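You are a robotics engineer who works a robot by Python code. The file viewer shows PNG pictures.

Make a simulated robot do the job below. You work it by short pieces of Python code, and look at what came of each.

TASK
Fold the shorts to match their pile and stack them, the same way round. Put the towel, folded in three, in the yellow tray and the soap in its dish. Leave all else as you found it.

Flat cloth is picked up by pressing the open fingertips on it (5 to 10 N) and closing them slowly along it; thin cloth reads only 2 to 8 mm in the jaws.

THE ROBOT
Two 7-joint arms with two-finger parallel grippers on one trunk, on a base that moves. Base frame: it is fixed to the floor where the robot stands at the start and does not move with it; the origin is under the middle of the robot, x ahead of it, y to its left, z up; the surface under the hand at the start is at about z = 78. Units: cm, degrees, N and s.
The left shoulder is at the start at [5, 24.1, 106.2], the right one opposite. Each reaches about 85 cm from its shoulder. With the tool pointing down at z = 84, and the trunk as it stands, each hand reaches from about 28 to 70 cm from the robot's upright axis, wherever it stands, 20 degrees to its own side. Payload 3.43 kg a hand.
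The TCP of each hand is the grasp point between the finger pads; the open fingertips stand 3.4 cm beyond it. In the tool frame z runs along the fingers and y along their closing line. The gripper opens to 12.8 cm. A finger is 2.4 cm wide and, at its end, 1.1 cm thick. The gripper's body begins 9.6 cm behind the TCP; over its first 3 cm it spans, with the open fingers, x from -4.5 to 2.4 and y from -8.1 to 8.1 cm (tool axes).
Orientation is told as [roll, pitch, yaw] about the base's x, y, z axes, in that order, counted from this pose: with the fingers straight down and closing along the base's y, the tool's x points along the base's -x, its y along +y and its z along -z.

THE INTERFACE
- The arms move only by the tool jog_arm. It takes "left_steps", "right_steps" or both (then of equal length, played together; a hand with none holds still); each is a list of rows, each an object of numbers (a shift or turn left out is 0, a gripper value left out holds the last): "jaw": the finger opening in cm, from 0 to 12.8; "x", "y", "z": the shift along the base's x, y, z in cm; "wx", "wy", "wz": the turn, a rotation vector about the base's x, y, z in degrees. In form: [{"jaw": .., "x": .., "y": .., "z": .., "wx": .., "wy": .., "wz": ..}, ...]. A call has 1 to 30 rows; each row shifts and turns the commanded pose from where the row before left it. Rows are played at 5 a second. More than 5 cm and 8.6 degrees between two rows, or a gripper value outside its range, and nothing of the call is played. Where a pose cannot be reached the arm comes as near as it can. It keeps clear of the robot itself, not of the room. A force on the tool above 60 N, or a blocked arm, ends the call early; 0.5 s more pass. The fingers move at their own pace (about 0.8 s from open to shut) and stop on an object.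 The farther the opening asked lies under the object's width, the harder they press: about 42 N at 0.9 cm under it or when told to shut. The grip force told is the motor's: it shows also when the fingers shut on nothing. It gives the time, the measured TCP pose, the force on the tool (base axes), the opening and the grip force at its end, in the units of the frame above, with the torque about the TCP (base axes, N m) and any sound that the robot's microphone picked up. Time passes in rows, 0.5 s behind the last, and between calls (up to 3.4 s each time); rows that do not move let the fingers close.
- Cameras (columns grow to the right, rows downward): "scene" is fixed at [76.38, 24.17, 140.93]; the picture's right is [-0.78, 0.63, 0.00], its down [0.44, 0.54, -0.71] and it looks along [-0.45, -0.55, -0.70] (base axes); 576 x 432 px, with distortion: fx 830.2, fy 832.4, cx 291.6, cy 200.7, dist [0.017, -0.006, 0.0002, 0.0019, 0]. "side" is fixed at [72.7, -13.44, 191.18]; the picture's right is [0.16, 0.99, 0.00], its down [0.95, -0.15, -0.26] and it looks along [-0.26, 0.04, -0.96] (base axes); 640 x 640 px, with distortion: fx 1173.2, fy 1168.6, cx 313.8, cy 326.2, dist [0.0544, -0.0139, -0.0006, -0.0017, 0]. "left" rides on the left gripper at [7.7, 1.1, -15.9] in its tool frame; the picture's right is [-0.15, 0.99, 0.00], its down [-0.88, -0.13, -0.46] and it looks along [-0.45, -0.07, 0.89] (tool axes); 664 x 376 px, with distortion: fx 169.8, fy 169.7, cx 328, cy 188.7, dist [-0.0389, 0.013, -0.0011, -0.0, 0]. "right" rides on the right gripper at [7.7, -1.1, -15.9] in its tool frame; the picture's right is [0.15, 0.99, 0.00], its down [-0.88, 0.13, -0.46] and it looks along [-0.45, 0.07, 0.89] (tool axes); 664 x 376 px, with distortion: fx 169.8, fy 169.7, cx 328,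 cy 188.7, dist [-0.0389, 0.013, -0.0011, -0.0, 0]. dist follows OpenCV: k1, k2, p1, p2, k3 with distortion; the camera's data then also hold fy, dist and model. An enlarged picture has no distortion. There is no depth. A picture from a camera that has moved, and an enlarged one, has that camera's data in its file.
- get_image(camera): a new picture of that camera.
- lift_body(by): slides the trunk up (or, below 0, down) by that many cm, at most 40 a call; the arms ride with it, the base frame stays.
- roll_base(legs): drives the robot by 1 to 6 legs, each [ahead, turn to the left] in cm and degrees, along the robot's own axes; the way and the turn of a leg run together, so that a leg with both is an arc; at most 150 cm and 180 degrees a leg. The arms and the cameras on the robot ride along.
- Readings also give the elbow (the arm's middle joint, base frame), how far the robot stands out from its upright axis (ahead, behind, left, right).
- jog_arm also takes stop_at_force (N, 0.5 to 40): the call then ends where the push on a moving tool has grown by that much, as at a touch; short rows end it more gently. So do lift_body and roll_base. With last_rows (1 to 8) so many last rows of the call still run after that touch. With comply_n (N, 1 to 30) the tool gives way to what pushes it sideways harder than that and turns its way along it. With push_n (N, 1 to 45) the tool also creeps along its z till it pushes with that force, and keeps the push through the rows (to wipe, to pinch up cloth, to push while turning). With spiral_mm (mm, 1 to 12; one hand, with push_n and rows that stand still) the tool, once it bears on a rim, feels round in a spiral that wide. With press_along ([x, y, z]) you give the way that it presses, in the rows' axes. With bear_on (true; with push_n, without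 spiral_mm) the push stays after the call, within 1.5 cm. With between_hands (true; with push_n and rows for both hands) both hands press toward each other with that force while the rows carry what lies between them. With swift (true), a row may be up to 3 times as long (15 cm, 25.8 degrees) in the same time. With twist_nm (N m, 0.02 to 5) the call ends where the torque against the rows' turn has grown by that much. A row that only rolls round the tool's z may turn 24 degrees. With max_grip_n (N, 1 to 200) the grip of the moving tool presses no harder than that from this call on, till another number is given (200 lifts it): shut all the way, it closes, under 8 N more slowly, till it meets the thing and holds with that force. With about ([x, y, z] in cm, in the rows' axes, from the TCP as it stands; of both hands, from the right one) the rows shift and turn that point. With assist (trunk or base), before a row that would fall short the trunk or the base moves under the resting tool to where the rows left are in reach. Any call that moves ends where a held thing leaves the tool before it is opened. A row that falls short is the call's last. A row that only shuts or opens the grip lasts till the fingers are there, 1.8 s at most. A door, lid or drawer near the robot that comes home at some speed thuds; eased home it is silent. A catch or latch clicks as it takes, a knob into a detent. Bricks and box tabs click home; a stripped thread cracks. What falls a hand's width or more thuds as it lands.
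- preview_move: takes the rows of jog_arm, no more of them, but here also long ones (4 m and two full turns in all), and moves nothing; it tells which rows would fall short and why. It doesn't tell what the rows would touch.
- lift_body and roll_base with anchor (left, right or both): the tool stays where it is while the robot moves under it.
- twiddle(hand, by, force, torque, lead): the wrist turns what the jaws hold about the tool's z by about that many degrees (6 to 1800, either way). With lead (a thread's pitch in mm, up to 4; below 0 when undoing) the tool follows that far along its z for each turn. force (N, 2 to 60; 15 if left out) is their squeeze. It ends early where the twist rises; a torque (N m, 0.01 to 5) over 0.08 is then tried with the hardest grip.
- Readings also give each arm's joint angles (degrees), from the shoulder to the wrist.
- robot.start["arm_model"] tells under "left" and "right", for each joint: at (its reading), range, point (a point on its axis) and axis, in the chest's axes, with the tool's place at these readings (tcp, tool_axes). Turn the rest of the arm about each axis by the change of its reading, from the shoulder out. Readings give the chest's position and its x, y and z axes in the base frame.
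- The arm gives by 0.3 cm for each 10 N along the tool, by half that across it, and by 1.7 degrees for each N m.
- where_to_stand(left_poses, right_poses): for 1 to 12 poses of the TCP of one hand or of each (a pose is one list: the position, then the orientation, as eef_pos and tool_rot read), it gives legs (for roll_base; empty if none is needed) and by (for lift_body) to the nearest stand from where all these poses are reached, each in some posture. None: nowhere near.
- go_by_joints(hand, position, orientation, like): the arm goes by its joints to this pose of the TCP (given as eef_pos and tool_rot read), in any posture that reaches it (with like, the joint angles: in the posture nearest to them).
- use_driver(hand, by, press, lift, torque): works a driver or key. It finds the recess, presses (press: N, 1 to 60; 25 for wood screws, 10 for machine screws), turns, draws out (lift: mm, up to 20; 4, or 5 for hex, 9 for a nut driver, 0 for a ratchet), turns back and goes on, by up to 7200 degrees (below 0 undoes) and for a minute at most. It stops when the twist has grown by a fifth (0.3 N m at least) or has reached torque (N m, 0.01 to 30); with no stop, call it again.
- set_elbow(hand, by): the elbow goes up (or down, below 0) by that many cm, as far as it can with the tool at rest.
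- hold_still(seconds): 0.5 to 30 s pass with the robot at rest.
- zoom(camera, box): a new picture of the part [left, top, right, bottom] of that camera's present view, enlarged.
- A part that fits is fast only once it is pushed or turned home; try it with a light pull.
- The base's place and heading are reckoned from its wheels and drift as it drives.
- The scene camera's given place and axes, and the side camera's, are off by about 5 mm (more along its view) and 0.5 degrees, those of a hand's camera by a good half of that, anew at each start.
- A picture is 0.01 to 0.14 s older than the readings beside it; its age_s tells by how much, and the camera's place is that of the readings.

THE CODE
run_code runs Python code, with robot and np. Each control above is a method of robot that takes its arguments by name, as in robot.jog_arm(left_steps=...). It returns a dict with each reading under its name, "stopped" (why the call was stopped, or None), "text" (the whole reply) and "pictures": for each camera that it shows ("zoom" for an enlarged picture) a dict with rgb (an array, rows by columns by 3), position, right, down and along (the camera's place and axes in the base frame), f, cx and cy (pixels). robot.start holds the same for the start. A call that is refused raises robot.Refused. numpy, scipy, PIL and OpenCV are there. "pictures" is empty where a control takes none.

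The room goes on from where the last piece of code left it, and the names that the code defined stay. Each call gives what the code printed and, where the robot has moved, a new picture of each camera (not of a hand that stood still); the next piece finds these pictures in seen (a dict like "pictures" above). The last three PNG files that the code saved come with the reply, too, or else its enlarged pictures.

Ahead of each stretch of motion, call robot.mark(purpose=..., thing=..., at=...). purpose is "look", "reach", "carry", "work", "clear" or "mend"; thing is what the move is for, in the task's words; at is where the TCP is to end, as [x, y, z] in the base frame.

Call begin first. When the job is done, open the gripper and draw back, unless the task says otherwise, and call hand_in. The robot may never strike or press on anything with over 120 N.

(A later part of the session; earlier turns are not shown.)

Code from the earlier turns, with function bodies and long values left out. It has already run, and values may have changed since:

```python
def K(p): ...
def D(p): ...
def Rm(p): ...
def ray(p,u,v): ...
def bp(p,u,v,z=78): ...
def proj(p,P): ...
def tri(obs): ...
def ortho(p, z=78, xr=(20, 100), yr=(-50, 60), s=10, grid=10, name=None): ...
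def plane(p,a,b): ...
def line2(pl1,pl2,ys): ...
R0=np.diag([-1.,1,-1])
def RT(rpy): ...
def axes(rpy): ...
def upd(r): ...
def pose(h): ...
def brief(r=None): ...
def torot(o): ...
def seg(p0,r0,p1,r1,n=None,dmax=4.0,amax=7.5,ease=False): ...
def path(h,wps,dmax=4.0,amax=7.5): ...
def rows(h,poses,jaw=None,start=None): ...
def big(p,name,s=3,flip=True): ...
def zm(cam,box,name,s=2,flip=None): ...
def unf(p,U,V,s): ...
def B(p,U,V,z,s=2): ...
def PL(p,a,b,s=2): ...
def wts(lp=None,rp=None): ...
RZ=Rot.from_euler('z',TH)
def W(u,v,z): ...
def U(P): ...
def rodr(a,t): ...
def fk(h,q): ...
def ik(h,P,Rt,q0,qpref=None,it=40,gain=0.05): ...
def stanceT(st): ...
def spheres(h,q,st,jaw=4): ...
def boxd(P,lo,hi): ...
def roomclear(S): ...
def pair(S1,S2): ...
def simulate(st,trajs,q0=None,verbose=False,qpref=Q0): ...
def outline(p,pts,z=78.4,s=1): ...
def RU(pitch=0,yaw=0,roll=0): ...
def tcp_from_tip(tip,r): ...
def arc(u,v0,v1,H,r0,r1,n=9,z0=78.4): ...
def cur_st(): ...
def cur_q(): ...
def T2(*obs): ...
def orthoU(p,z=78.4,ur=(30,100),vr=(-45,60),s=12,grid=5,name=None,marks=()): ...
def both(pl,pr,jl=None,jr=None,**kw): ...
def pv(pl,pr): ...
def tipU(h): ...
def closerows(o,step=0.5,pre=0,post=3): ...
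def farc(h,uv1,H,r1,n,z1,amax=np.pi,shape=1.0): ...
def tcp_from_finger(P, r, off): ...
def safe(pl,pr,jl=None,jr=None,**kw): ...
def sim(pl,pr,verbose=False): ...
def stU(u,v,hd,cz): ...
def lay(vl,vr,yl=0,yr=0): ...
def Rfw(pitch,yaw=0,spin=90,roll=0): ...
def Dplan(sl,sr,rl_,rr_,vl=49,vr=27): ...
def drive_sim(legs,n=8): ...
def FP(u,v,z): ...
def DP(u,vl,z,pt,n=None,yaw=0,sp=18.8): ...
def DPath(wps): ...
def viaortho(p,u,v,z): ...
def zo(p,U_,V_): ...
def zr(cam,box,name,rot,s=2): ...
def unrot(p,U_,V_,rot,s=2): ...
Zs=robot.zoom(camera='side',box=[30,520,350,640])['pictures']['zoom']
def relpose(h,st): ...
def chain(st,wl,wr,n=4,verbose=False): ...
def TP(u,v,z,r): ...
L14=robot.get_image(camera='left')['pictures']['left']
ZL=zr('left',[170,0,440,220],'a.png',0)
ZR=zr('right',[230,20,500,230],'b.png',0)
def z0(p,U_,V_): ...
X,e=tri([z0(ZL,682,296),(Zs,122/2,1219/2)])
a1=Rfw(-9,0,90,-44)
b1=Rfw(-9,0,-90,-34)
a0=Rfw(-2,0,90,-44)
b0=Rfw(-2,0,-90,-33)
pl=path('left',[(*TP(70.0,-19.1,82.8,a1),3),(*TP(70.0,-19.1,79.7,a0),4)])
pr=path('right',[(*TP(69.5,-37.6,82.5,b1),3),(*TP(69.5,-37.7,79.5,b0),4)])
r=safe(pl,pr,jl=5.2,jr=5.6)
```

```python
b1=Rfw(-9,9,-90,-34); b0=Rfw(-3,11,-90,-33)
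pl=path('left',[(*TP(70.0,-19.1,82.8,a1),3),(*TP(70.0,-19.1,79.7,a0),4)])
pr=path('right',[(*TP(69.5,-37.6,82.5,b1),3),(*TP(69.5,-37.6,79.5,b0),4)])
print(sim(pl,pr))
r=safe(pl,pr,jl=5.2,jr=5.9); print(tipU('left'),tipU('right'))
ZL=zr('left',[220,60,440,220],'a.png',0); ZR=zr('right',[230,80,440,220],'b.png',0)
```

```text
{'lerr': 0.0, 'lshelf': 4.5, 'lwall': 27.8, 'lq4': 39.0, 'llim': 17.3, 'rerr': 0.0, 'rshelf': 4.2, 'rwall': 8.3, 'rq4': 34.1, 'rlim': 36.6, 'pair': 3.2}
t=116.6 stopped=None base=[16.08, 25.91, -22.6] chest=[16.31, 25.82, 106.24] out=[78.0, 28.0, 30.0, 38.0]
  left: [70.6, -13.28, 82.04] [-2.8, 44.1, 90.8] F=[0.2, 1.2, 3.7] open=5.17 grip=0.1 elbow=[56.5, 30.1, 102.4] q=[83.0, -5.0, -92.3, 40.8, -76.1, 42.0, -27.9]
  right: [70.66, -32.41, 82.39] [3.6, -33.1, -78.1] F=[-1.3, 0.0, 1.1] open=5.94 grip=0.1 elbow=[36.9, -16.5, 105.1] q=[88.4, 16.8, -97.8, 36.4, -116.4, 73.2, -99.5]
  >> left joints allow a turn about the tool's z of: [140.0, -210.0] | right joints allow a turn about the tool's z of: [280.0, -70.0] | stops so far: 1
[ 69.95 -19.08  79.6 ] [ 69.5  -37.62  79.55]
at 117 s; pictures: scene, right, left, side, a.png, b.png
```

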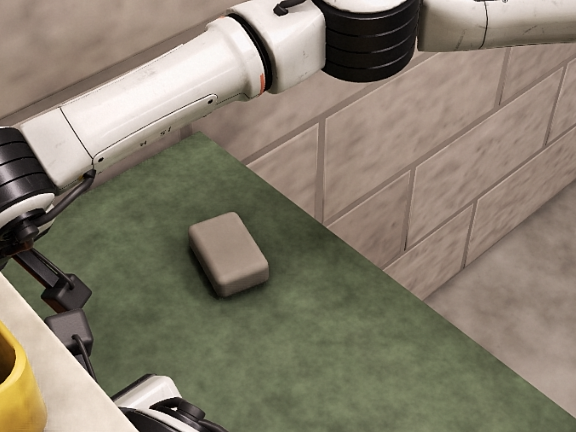

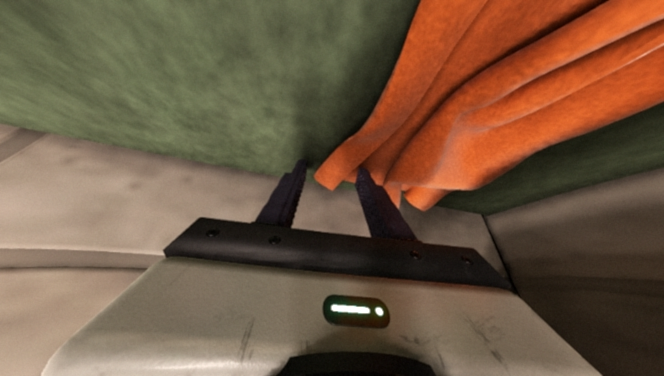

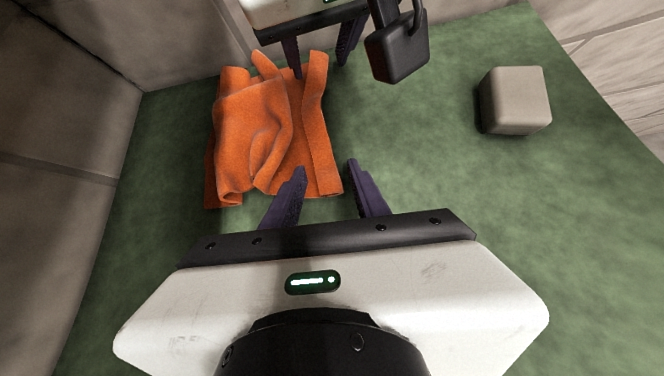

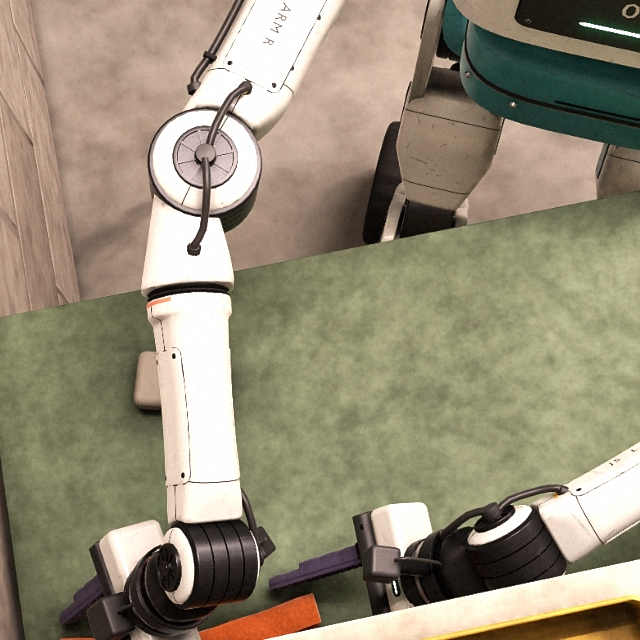

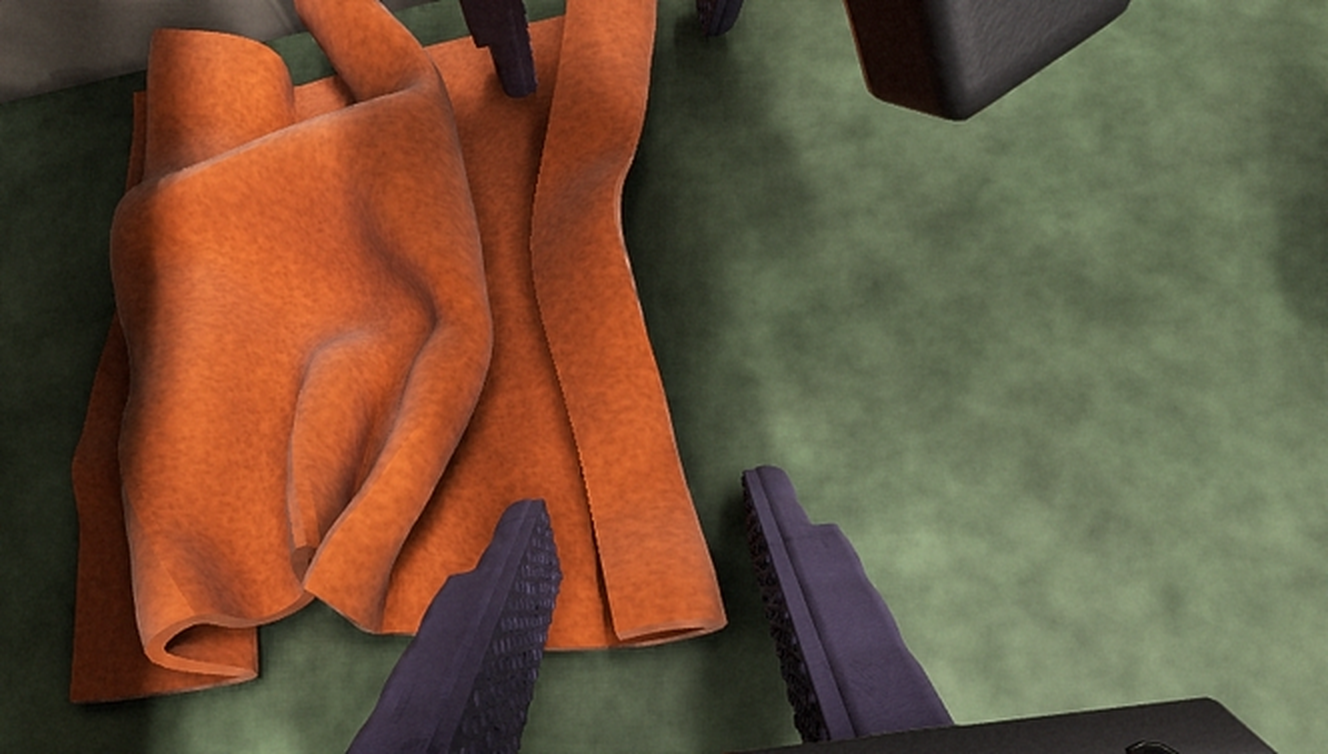

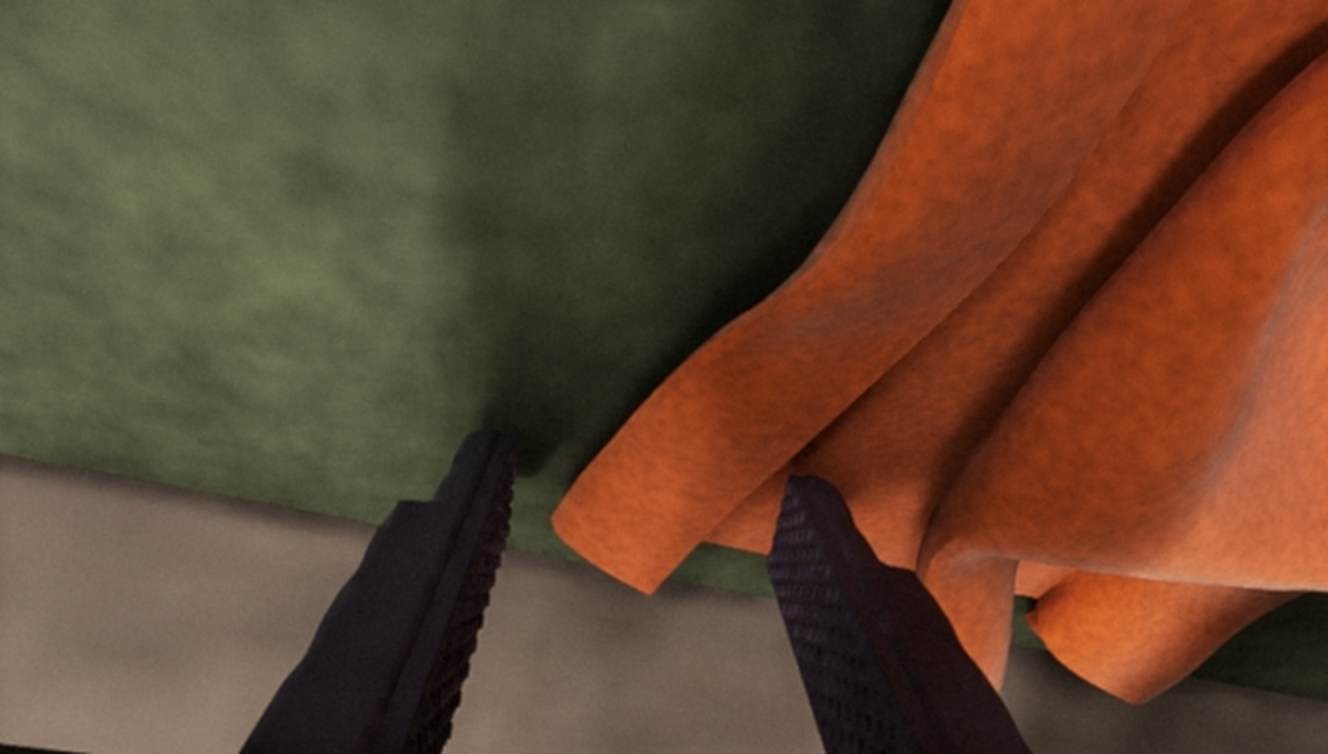

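```python
def hook(h,o0,o1,n,dz=0):
    p,r=pose(h); y=(r.as_matrix()@R0)[:,1]; y=y*np.sign(y@W(1,0,0))
    js=np.linspace(o0,o1,n+1)[1:]
    return [(p-y*(o0-j)/2+np.array([0,0,dz*(k+1)/n]),r) for k,j in enumerate(js)],list(js)
pl,jl=hook('left',5.2,1.6,6); pr,jr=hook('right',5.9,1.6,6)
r=safe(pl,pr,jl,jr); print(tipU('left'),tipU('right'))
ZL=zr('left',[220,30,440,220],'a.png',0); ZR=zr('right',[230,80,440,220],'b.png',0)
```

```text
t=118.3 stopped=None base=[16.08, 25.91, -22.6] chest=[16.3, 25.82, 106.24] out=[74.0, 28.0, 29.0, 41.0]
  left: [68.86, -13.37, 82.06] [-3.0, 44.1, 90.8] F=[1.2, 1.0, 1.3] open=1.6 grip=0.1 elbow=[57.1, 31.0, 102.9] q=[84.1, -3.2, -94.9, 47.5, -78.9, 39.6, -20.9]
  right: [68.56, -33.04, 82.27] [3.6, -33.3, -78.2] F=[0.4, 1.1, 0.4] open=1.6 grip=0.0 elbow=[34.6, -19.3, 105.5] q=[89.1, 23.4, -98.7, 47.3, -117.6, 74.6, -95.1]
  >> left joints allow a turn about the tool's z of: [150.0, -200.0] | right joints allow a turn about the tool's z of: [280.0, -80.0] | stops so far: 1
[ 68.22 -19.09  79.62] [ 67.37 -38.16  79.43]
at 118 s; pictures: scene, right, left, side, a.png, b.png
```

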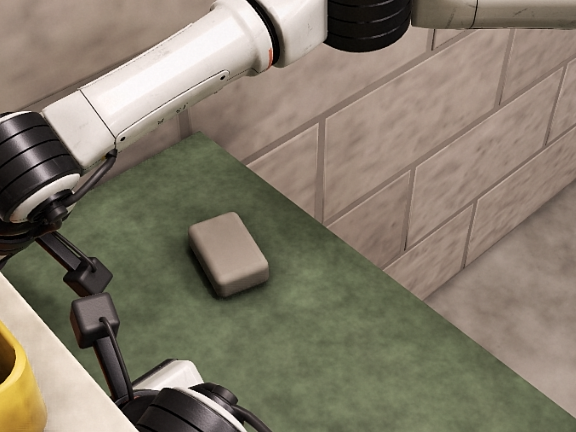

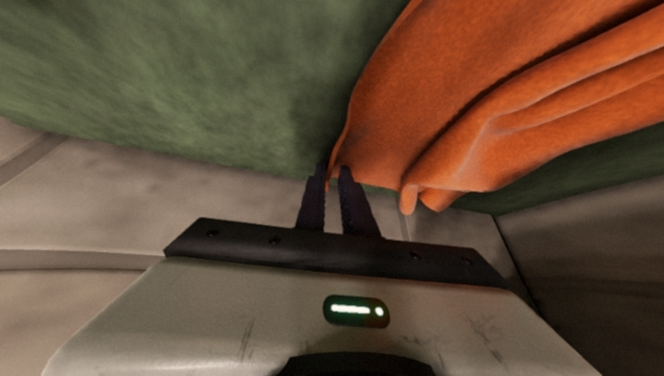

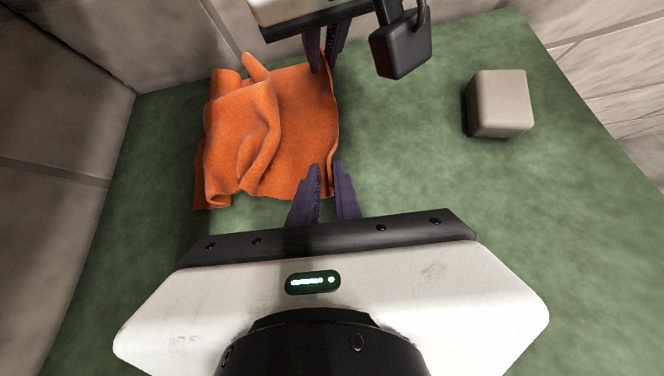

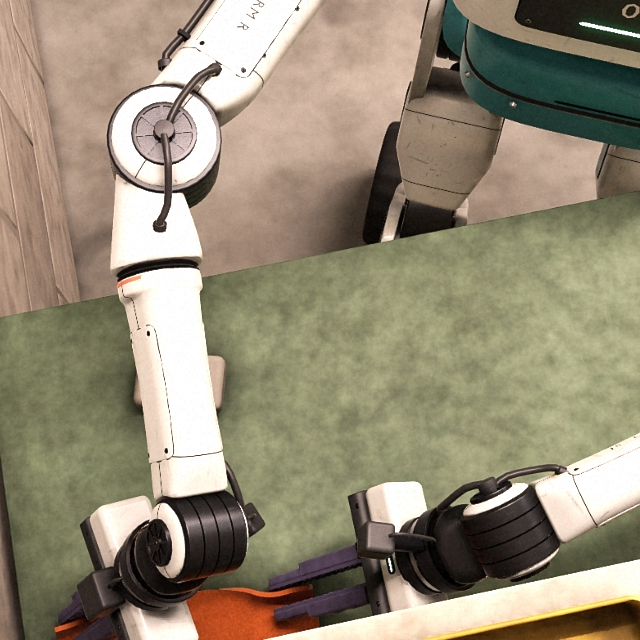

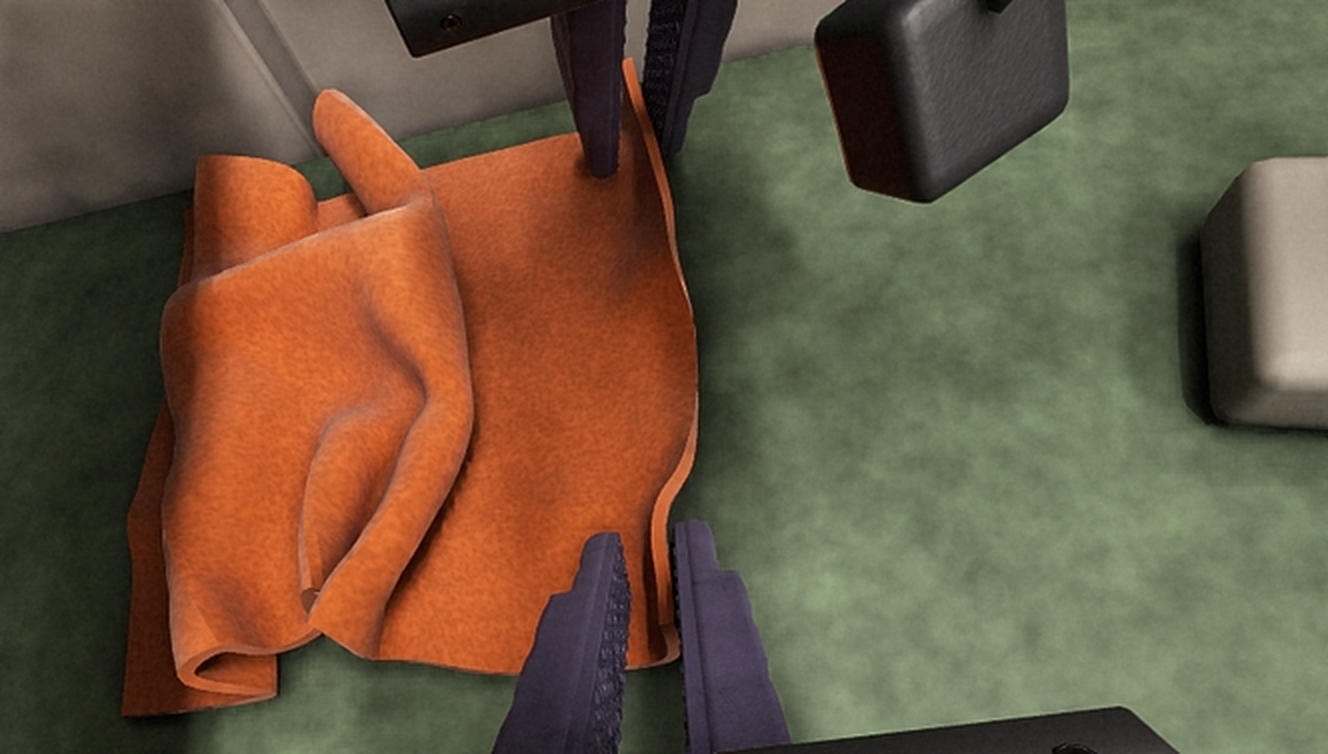

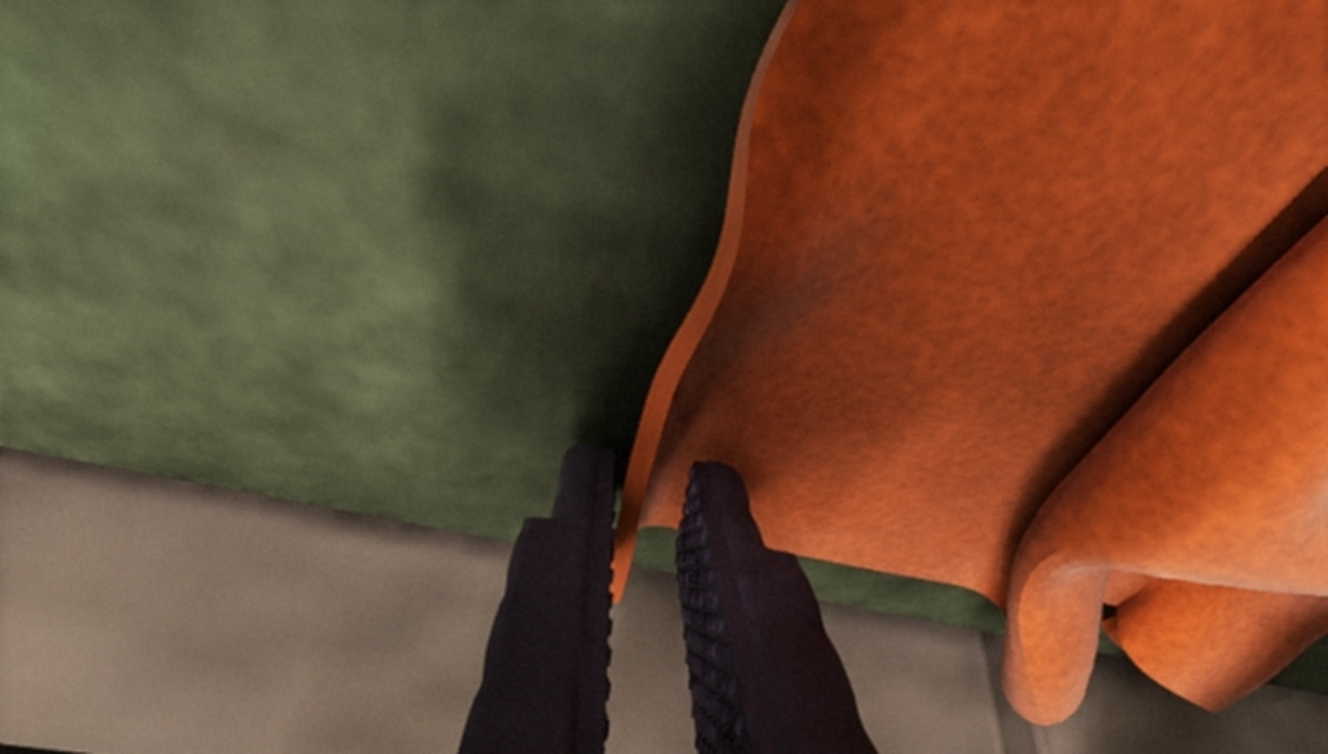

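```python
pl,jl=hook('left',1.6,0.4,1); pr,jr=hook('right',1.6,0.4,1)
r=both(pl+[pl[-1]]*3,pr+[pr[-1]]*3,[0]*4,[0]*4); brief(r); print(tipU('left'),tipU('right'))
def TW(u,vl,z,pt,n=None,yr=4,sp=19.5,yaw=0):
    rl=Rfw(pt,yaw,90,-44); rr=RZ*RT([0,0,yaw])*RT([0,pt,0])*RT([0,0,yr])*RT([-29,0,0])*RT([0,0,-90])
    du=sp/2*np.sin(np.radians(yaw))
    return (tcp_from_tip(W(u-du,vl,z),rl),rl,n),(tcp_from_tip(W(u+du,vl-sp,z-0.15),rr),rr,n)
def TPath(wps):
    L=[TW(*w) for w in wps]; return path('left',[a for a,b in L]),path('right',[b for a,b in L])
pl,pr=TPath([(65,-18,84,-12,3,9,19.3),(61,-14,94,-22,5,6),(60,-6,107,-28,6,4)])
print(sim(pl,pr)); print(pv(pl,pr))
```

```text
t=119.6 stopped=None base=[16.08, 25.91, -22.6] chest=[16.3, 25.84, 106.24] out=[73.0, 28.0, 29.0, 42.0]
  left: [68.16, -13.39, 82.05] [-2.9, 44.2, 90.8] F=[2.0, 1.5, 1.7] open=0.29 grip=42.0 elbow=[57.2, 31.2, 103.0] q=[84.4, -2.7, -95.8, 49.7, -79.9, 38.9, -18.4]
  right: [67.98, -33.13, 82.32] [3.6, -33.0, -78.0] F=[-0.8, 1.3, 2.7] open=0.29 grip=41.6 elbow=[34.1, -19.9, 105.6] q=[89.4, 25.0, -98.7, 49.8, -117.5, 75.0, -94.6]
  >> left_mean force: [1.93, 1.44, 1.63] | right_mean force: [-0.83, 1.21, 1.63] | left joints allow a turn about the tool's z of: [150.0, -200.0] | right joints allow a turn about the tool's z of: [280.0, -80.0] | stops so far: 1
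[ 67.51 -19.08  79.62] [ 66.79 -38.2   79.47]
{'lerr': 0.0, 'lshelf': 5.1, 'lwall': 28.2, 'lq4': 56.5, 'llim': 22.2, 'rerr': 0.0, 'rshelf': 6.7, 'rwall': 7.9, 'rq4': 55.5, 'rlim': 21.6, 'pair': 4.6}
every row is in reach
at 120 s; pictures: scene, right, left, side
```

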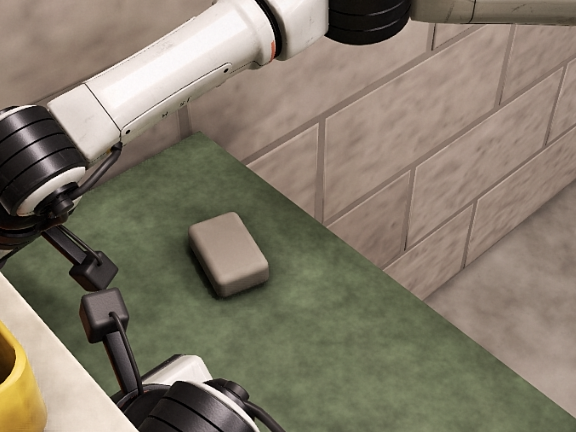

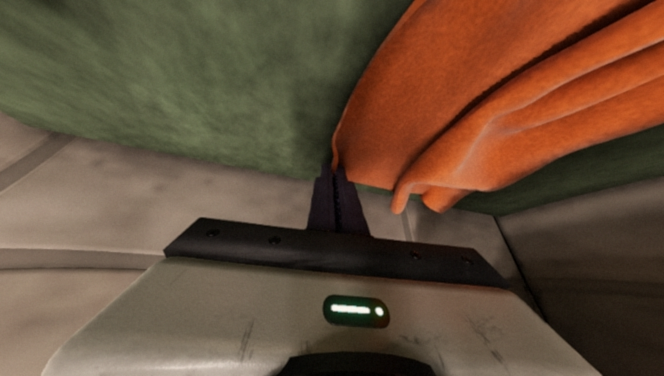

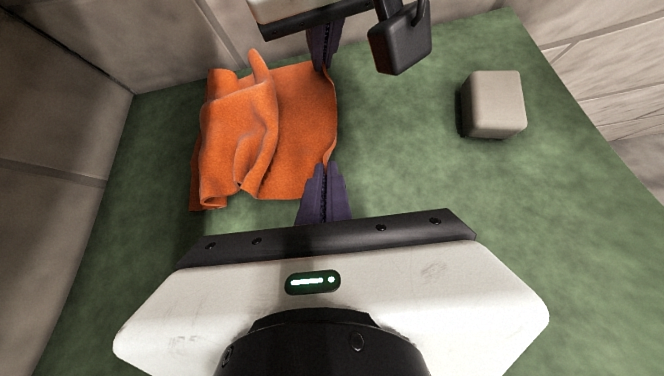

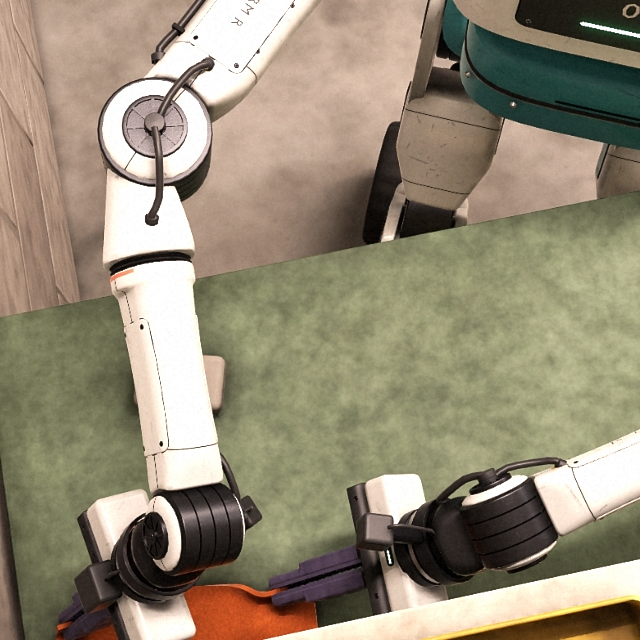

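```python
robot.mark(purpose='work',thing='towel, pull it out straight',at=list(TW(64,6,121,-30)[0][0]))
pl,pr=TPath([(65,-18,84,-12,3,9,19.3),(61.5,-14,94,-22,5,6),(61,-7,107,-28,7,4),(63,3,121,-30,8,4)])
print(sim(pl,pr))
r=safe(pl,pr); print(tipU('left'),tipU('right'))
```

```text
{'lerr': 0.0, 'lshelf': 5.1, 'lwall': 28.2, 'lq4': 56.5, 'llim': 22.2, 'rerr': 0.0, 'rshelf': 6.7, 'rwall': 7.9, 'rq4': 55.5, 'rlim': 18.4, 'pair': 4.6}
t=124.7 stopped=None base=[16.08, 25.91, -22.6] chest=[16.32, 25.81, 106.15] out=[60.0, 28.0, 44.0, 40.0]
  left: [61.53, 8.36, 123.11] [-38.6, 36.9, 67.2] F=[0.7, 1.2, 1.6] open=0.29 grip=42.4 elbow=[53.2, 52.0, 126.2] q=[136.2, 30.9, -87.9, 94.4, -75.5, 67.6, -3.8]
  right: [62.1, -11.87, 123.27] [33.9, -26.7, -99.6] F=[-0.6, 0.0, 0.6] open=0.29 grip=42.1 elbow=[28.6, -15.2, 126.0] q=[131.7, 20.6, -87.5, 70.4, -98.8, 103.8, -67.9]
  >> left joints allow a turn about the tool's z of: [170.0, -200.0] | right joints allow a turn about the tool's z of: [240.0, -100.0] | stops so far: 1
[ 63.09   2.99 120.99] [ 63.03 -16.54 120.75]
at 125 s; pictures: scene, right, left, side
```

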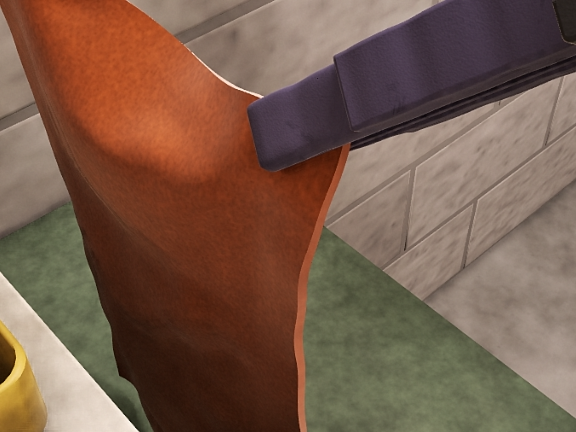

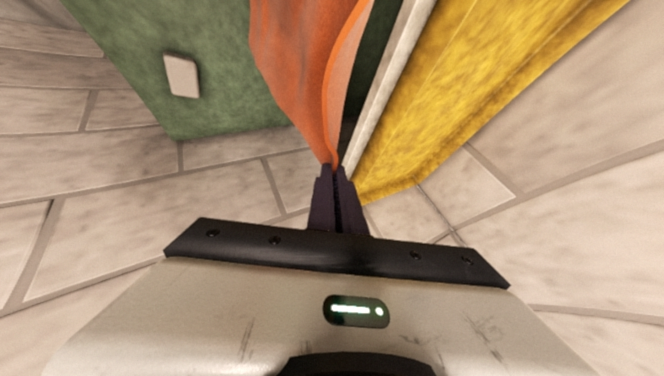

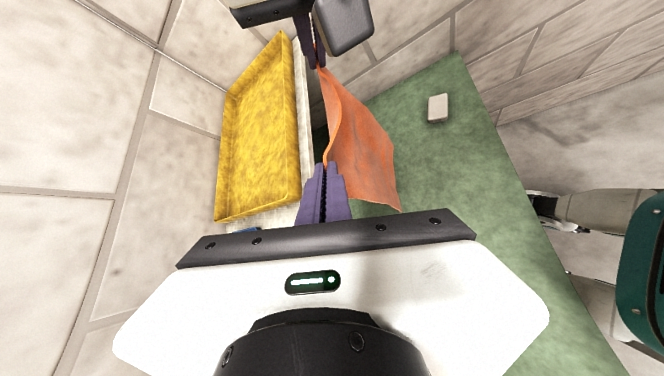

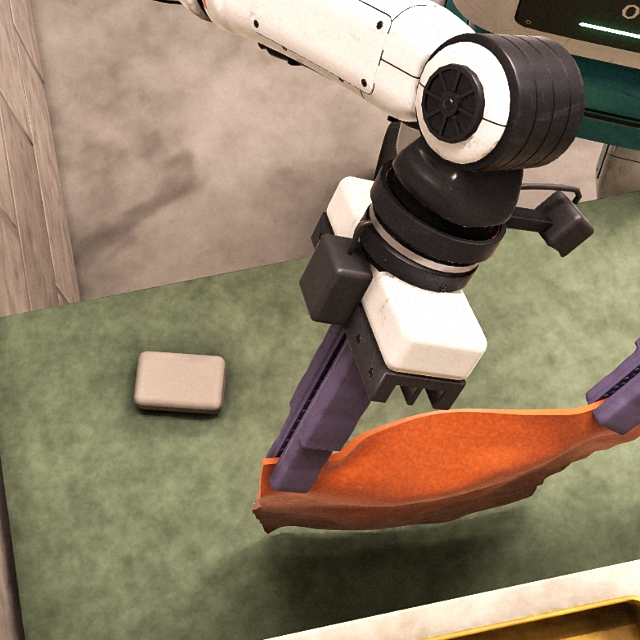

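```python
L15=robot.get_image(camera='left')['pictures']['left']; sd=robot.get_image(camera='side')['pictures']['side']; sc=robot.get_image(camera='scene')['pictures']['scene']
ZL=zr('left',[290,50,440,230],'a.png',0); ZS=zr('side',[230,330,640,600],'b.png',0)
print('table front',[np.round(U(bp(L15,*q,78)),1) for q in ((458,54),(497,123),(563,275))])
orthoU(L15,z=117.4,ur=(68,110),vr=(-47,12),s=16,name='c.png');
```

```text
table front [array([ 36.1, -42. ,  78. ]), array([ 34.9, -14.5,  78. ]), array([36.1, 22.9, 78. ])]
at 128 s; pictures: a.png, b.png, c.png
```

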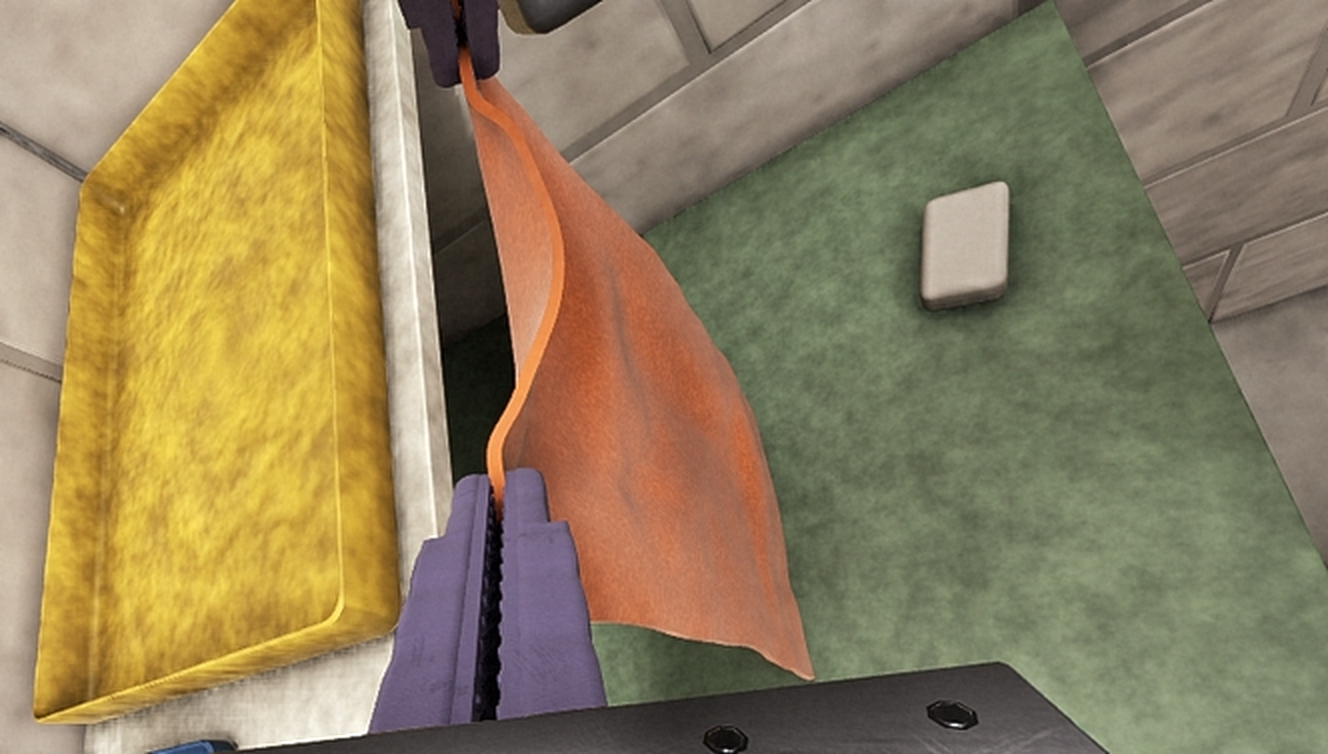

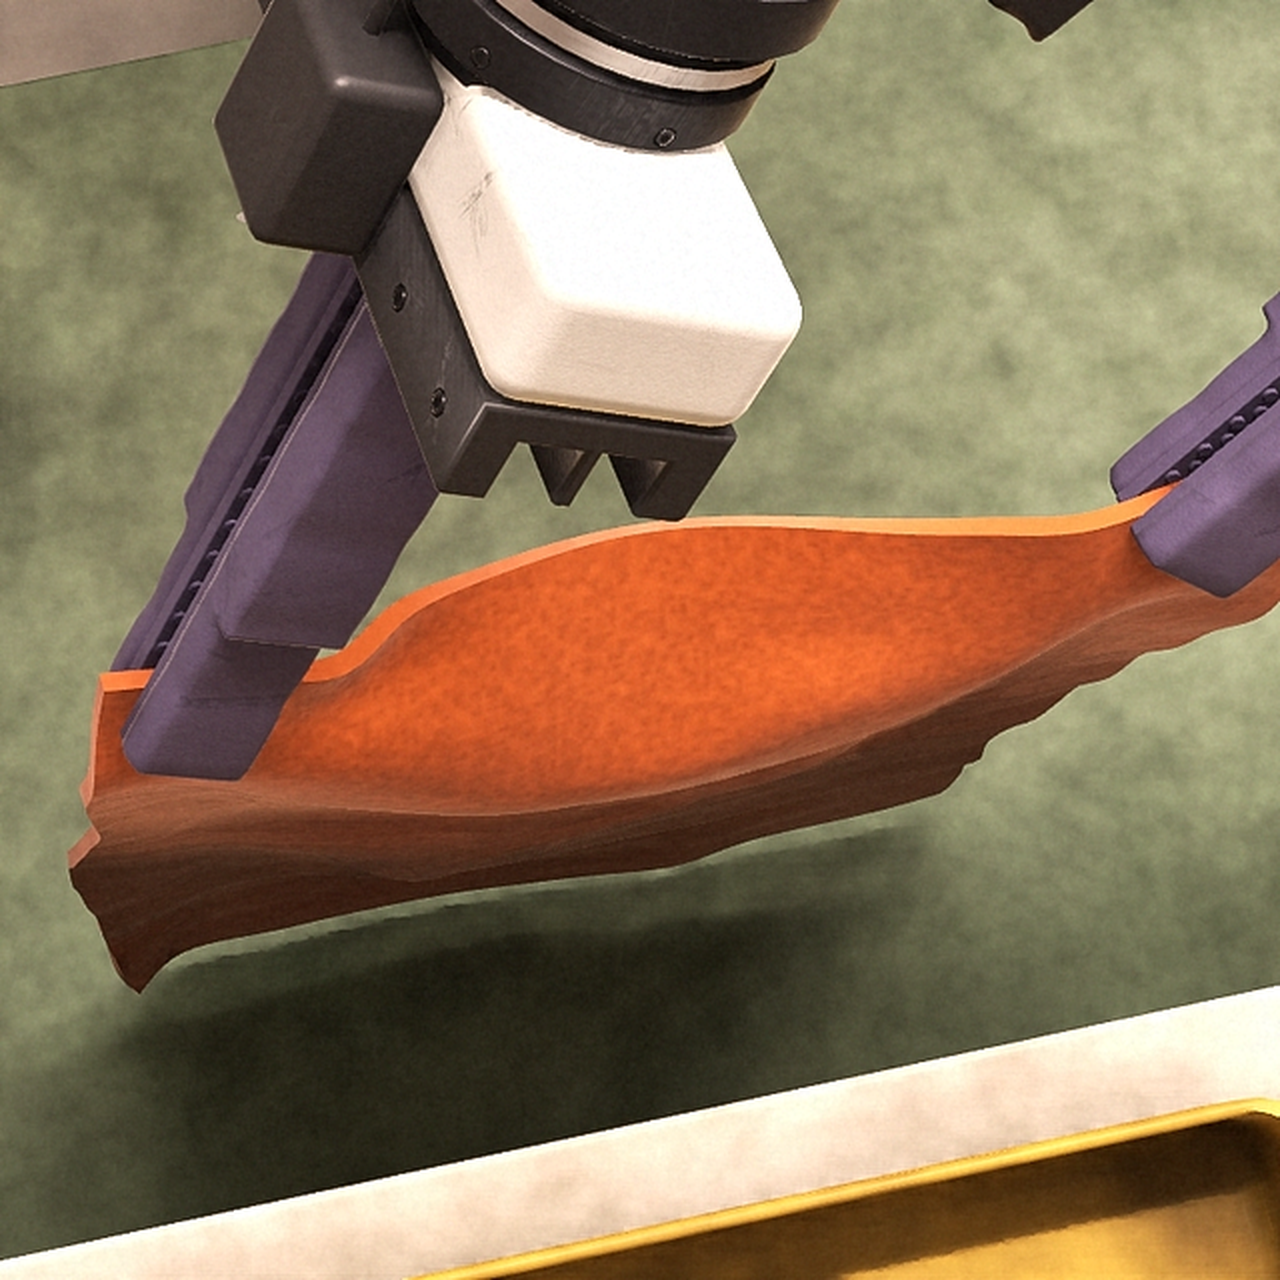

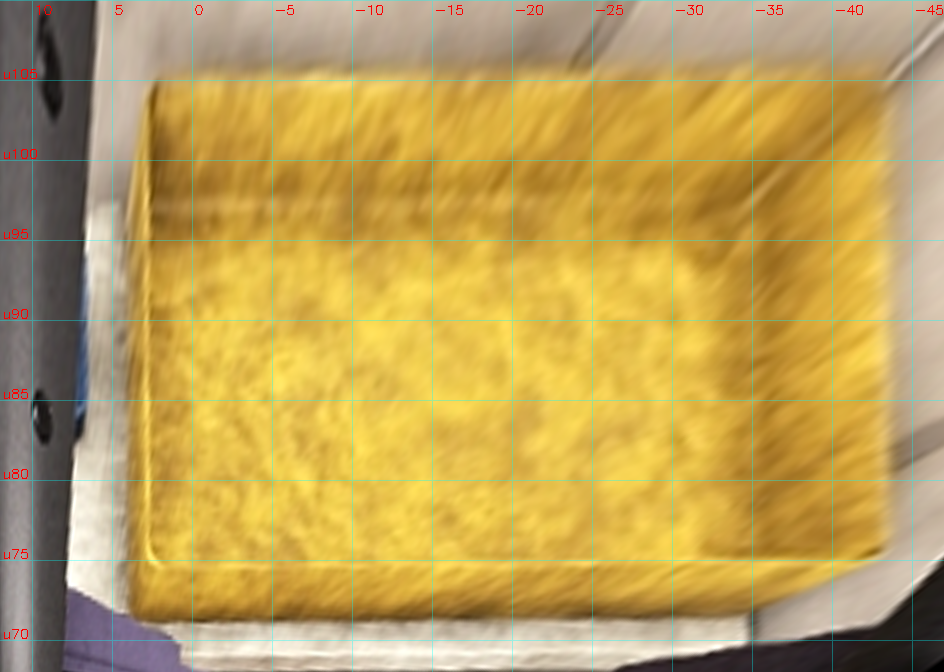

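```python
print('tips in side frame',np.round(U(bp(*z0(ZS,165,735),120.6)),1),np.round(U(bp(*z0(ZS,1160,545),121)),1),'top corner R',np.round(U(bp(*z0(ZS,102,680),122.5)),1))
for z in (78.2,80,82,85): print(z,'side BL',np.round(U(bp(*z0(ZS,948,790),z)),1),'BR',np.round(U(bp(*z0(ZS,140,992),z)),1),'left cam BL',np.round(U(bp(*z0(ZL,812,680),z)),1),'left cam BR?',np.round(U(bp(*z0(ZL,750,400),z)),1))
print(np.round(U(L15['position']),1))
zr('scene',[60,200,400,432],'a.png',0); zr('right',[200,0,400,190],'b.png',0);
```

```text
tips in side frame [ 62.1 -16.8 120.6] [ 62.5   2.8 121. ] top corner R [ 61.1 -17.8 122.5]
78.2 side BL [62.7  6.4 78.2] BR [ 63.6 -19.   78.2] left cam BL [64.4  4.6 78.2] left cam BR? [ 64.2 -20.6  78.2]
80 side BL [62.8  6.1 80. ] BR [ 63.8 -19.   80. ] left cam BL [64.1  4.8 80. ] left cam BR? [ 63.8 -19.6  80. ]
82 side BL [63.   5.7 82. ] BR [ 63.9 -19.   82. ] left cam BL [63.7  5.  82. ] left cam BR? [ 63.4 -18.6  82. ]
85 side BL [63.3  5.  85. ] BR [ 64.1 -18.9  85. ] left cam BL [63.1  5.4 85. ] left cam BR? [ 62.8 -17.   85. ]
[ 52.5  10.8 137.1]
at 128 s; pictures: a.png, b.png
```

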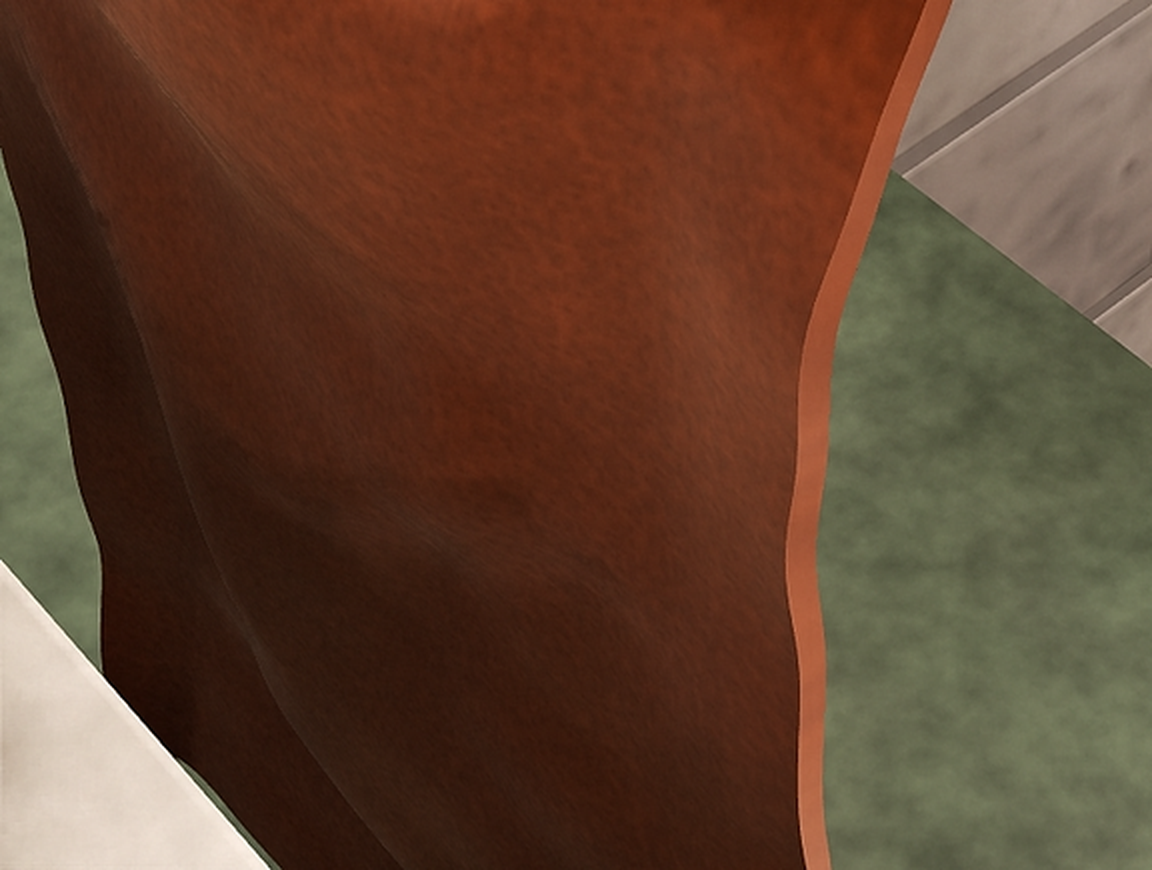

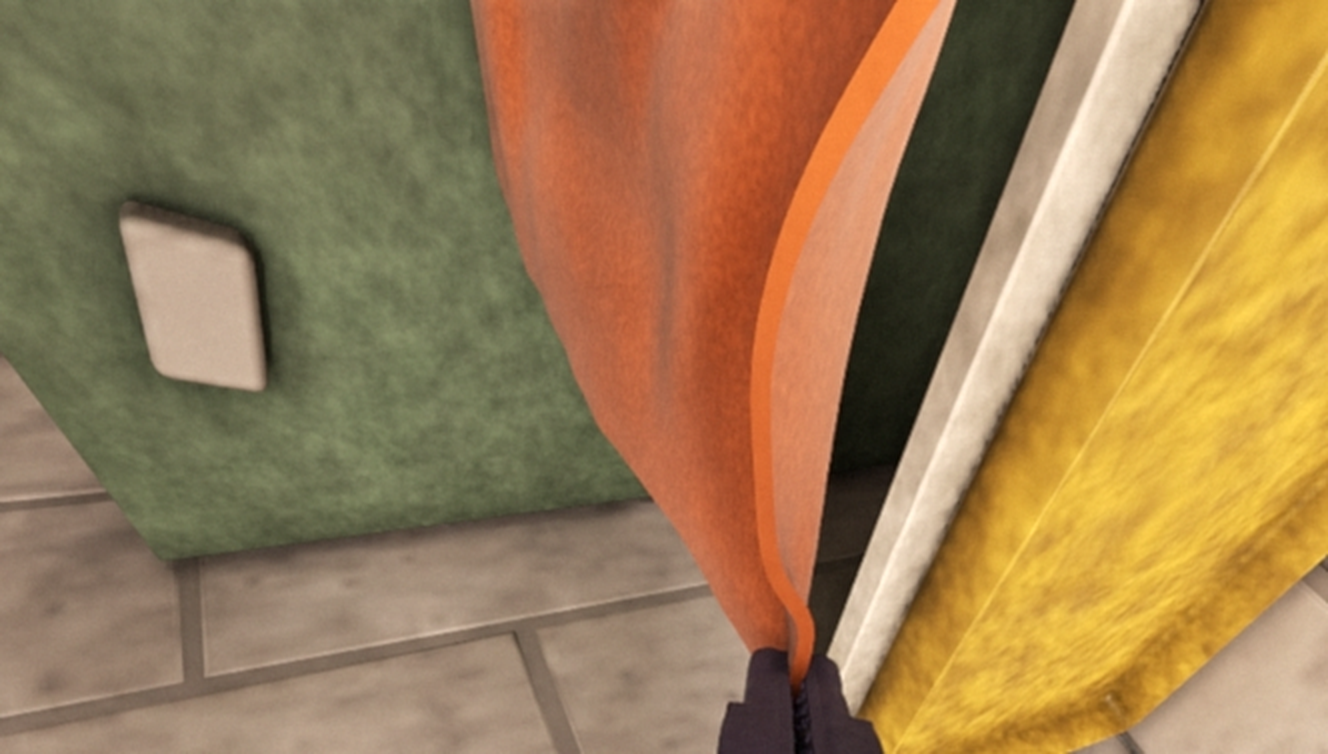

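```python
robot.mark(purpose='work',thing='towel, fold in three',at=list(TW(53,6,81,-40)[0][0]))
pl,pr=TPath([(66.5,6,121,-30,3,4,19.7),(56,6,110.5,-30,11,4,19.7)])
print(sim(pl,pr))
r=safe(pl,pr); print(tipU('left'),tipU('right'))
sd=robot.get_image(camera='side')['pictures']['side']; L16=robot.get_image(camera='left')['pictures']['left']
orthoU(sd,z=78.4,ur=(40,72),vr=(-25,20),s=24,name='a.png'); ZL=zr('left',[250,50,440,230],'b.png',0)
```

```text
{'lerr': 0.0, 'lshelf': 11.2, 'lwall': 50.9, 'lq4': 93.3, 'llim': 34.8, 'rerr': 0.0, 'rshelf': 12.1, 'rwall': 18.4, 'rq4': 60.1, 'rlim': 16.7, 'pair': 5.6}
t=130.9 stopped=None base=[16.08, 25.91, -22.6] chest=[16.32, 25.82, 106.26] out=[52.0, 28.0, 48.0, 46.0]
  left: [54.34, 10.94, 112.62] [-38.7, 36.9, 67.2] F=[0.9, 0.2, 1.5] open=0.29 grip=42.0 elbow=[53.2, 55.7, 124.8] q=[136.7, 38.2, -91.8, 123.9, -87.0, 60.6, 20.0]
  right: [54.95, -9.46, 112.8] [33.9, -26.9, -99.2] F=[-1.2, -0.3, -0.1] open=0.29 grip=42.0 elbow=[24.41, -20.9, 123.4] q=[130.1, 34.6, -90.9, 106.4, -94.9, 102.0, -45.3]
  >> left joints allow a turn about the tool's z of: [190.0, -150.0] | right joints allow a turn about the tool's z of: [220.0, -120.0] | stops so far: 1
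[ 56.04   5.92 110.5 ] [ 56.01 -13.78 110.28]
at 133 s; pictures: scene, right, left, side, a.png, b.png
```

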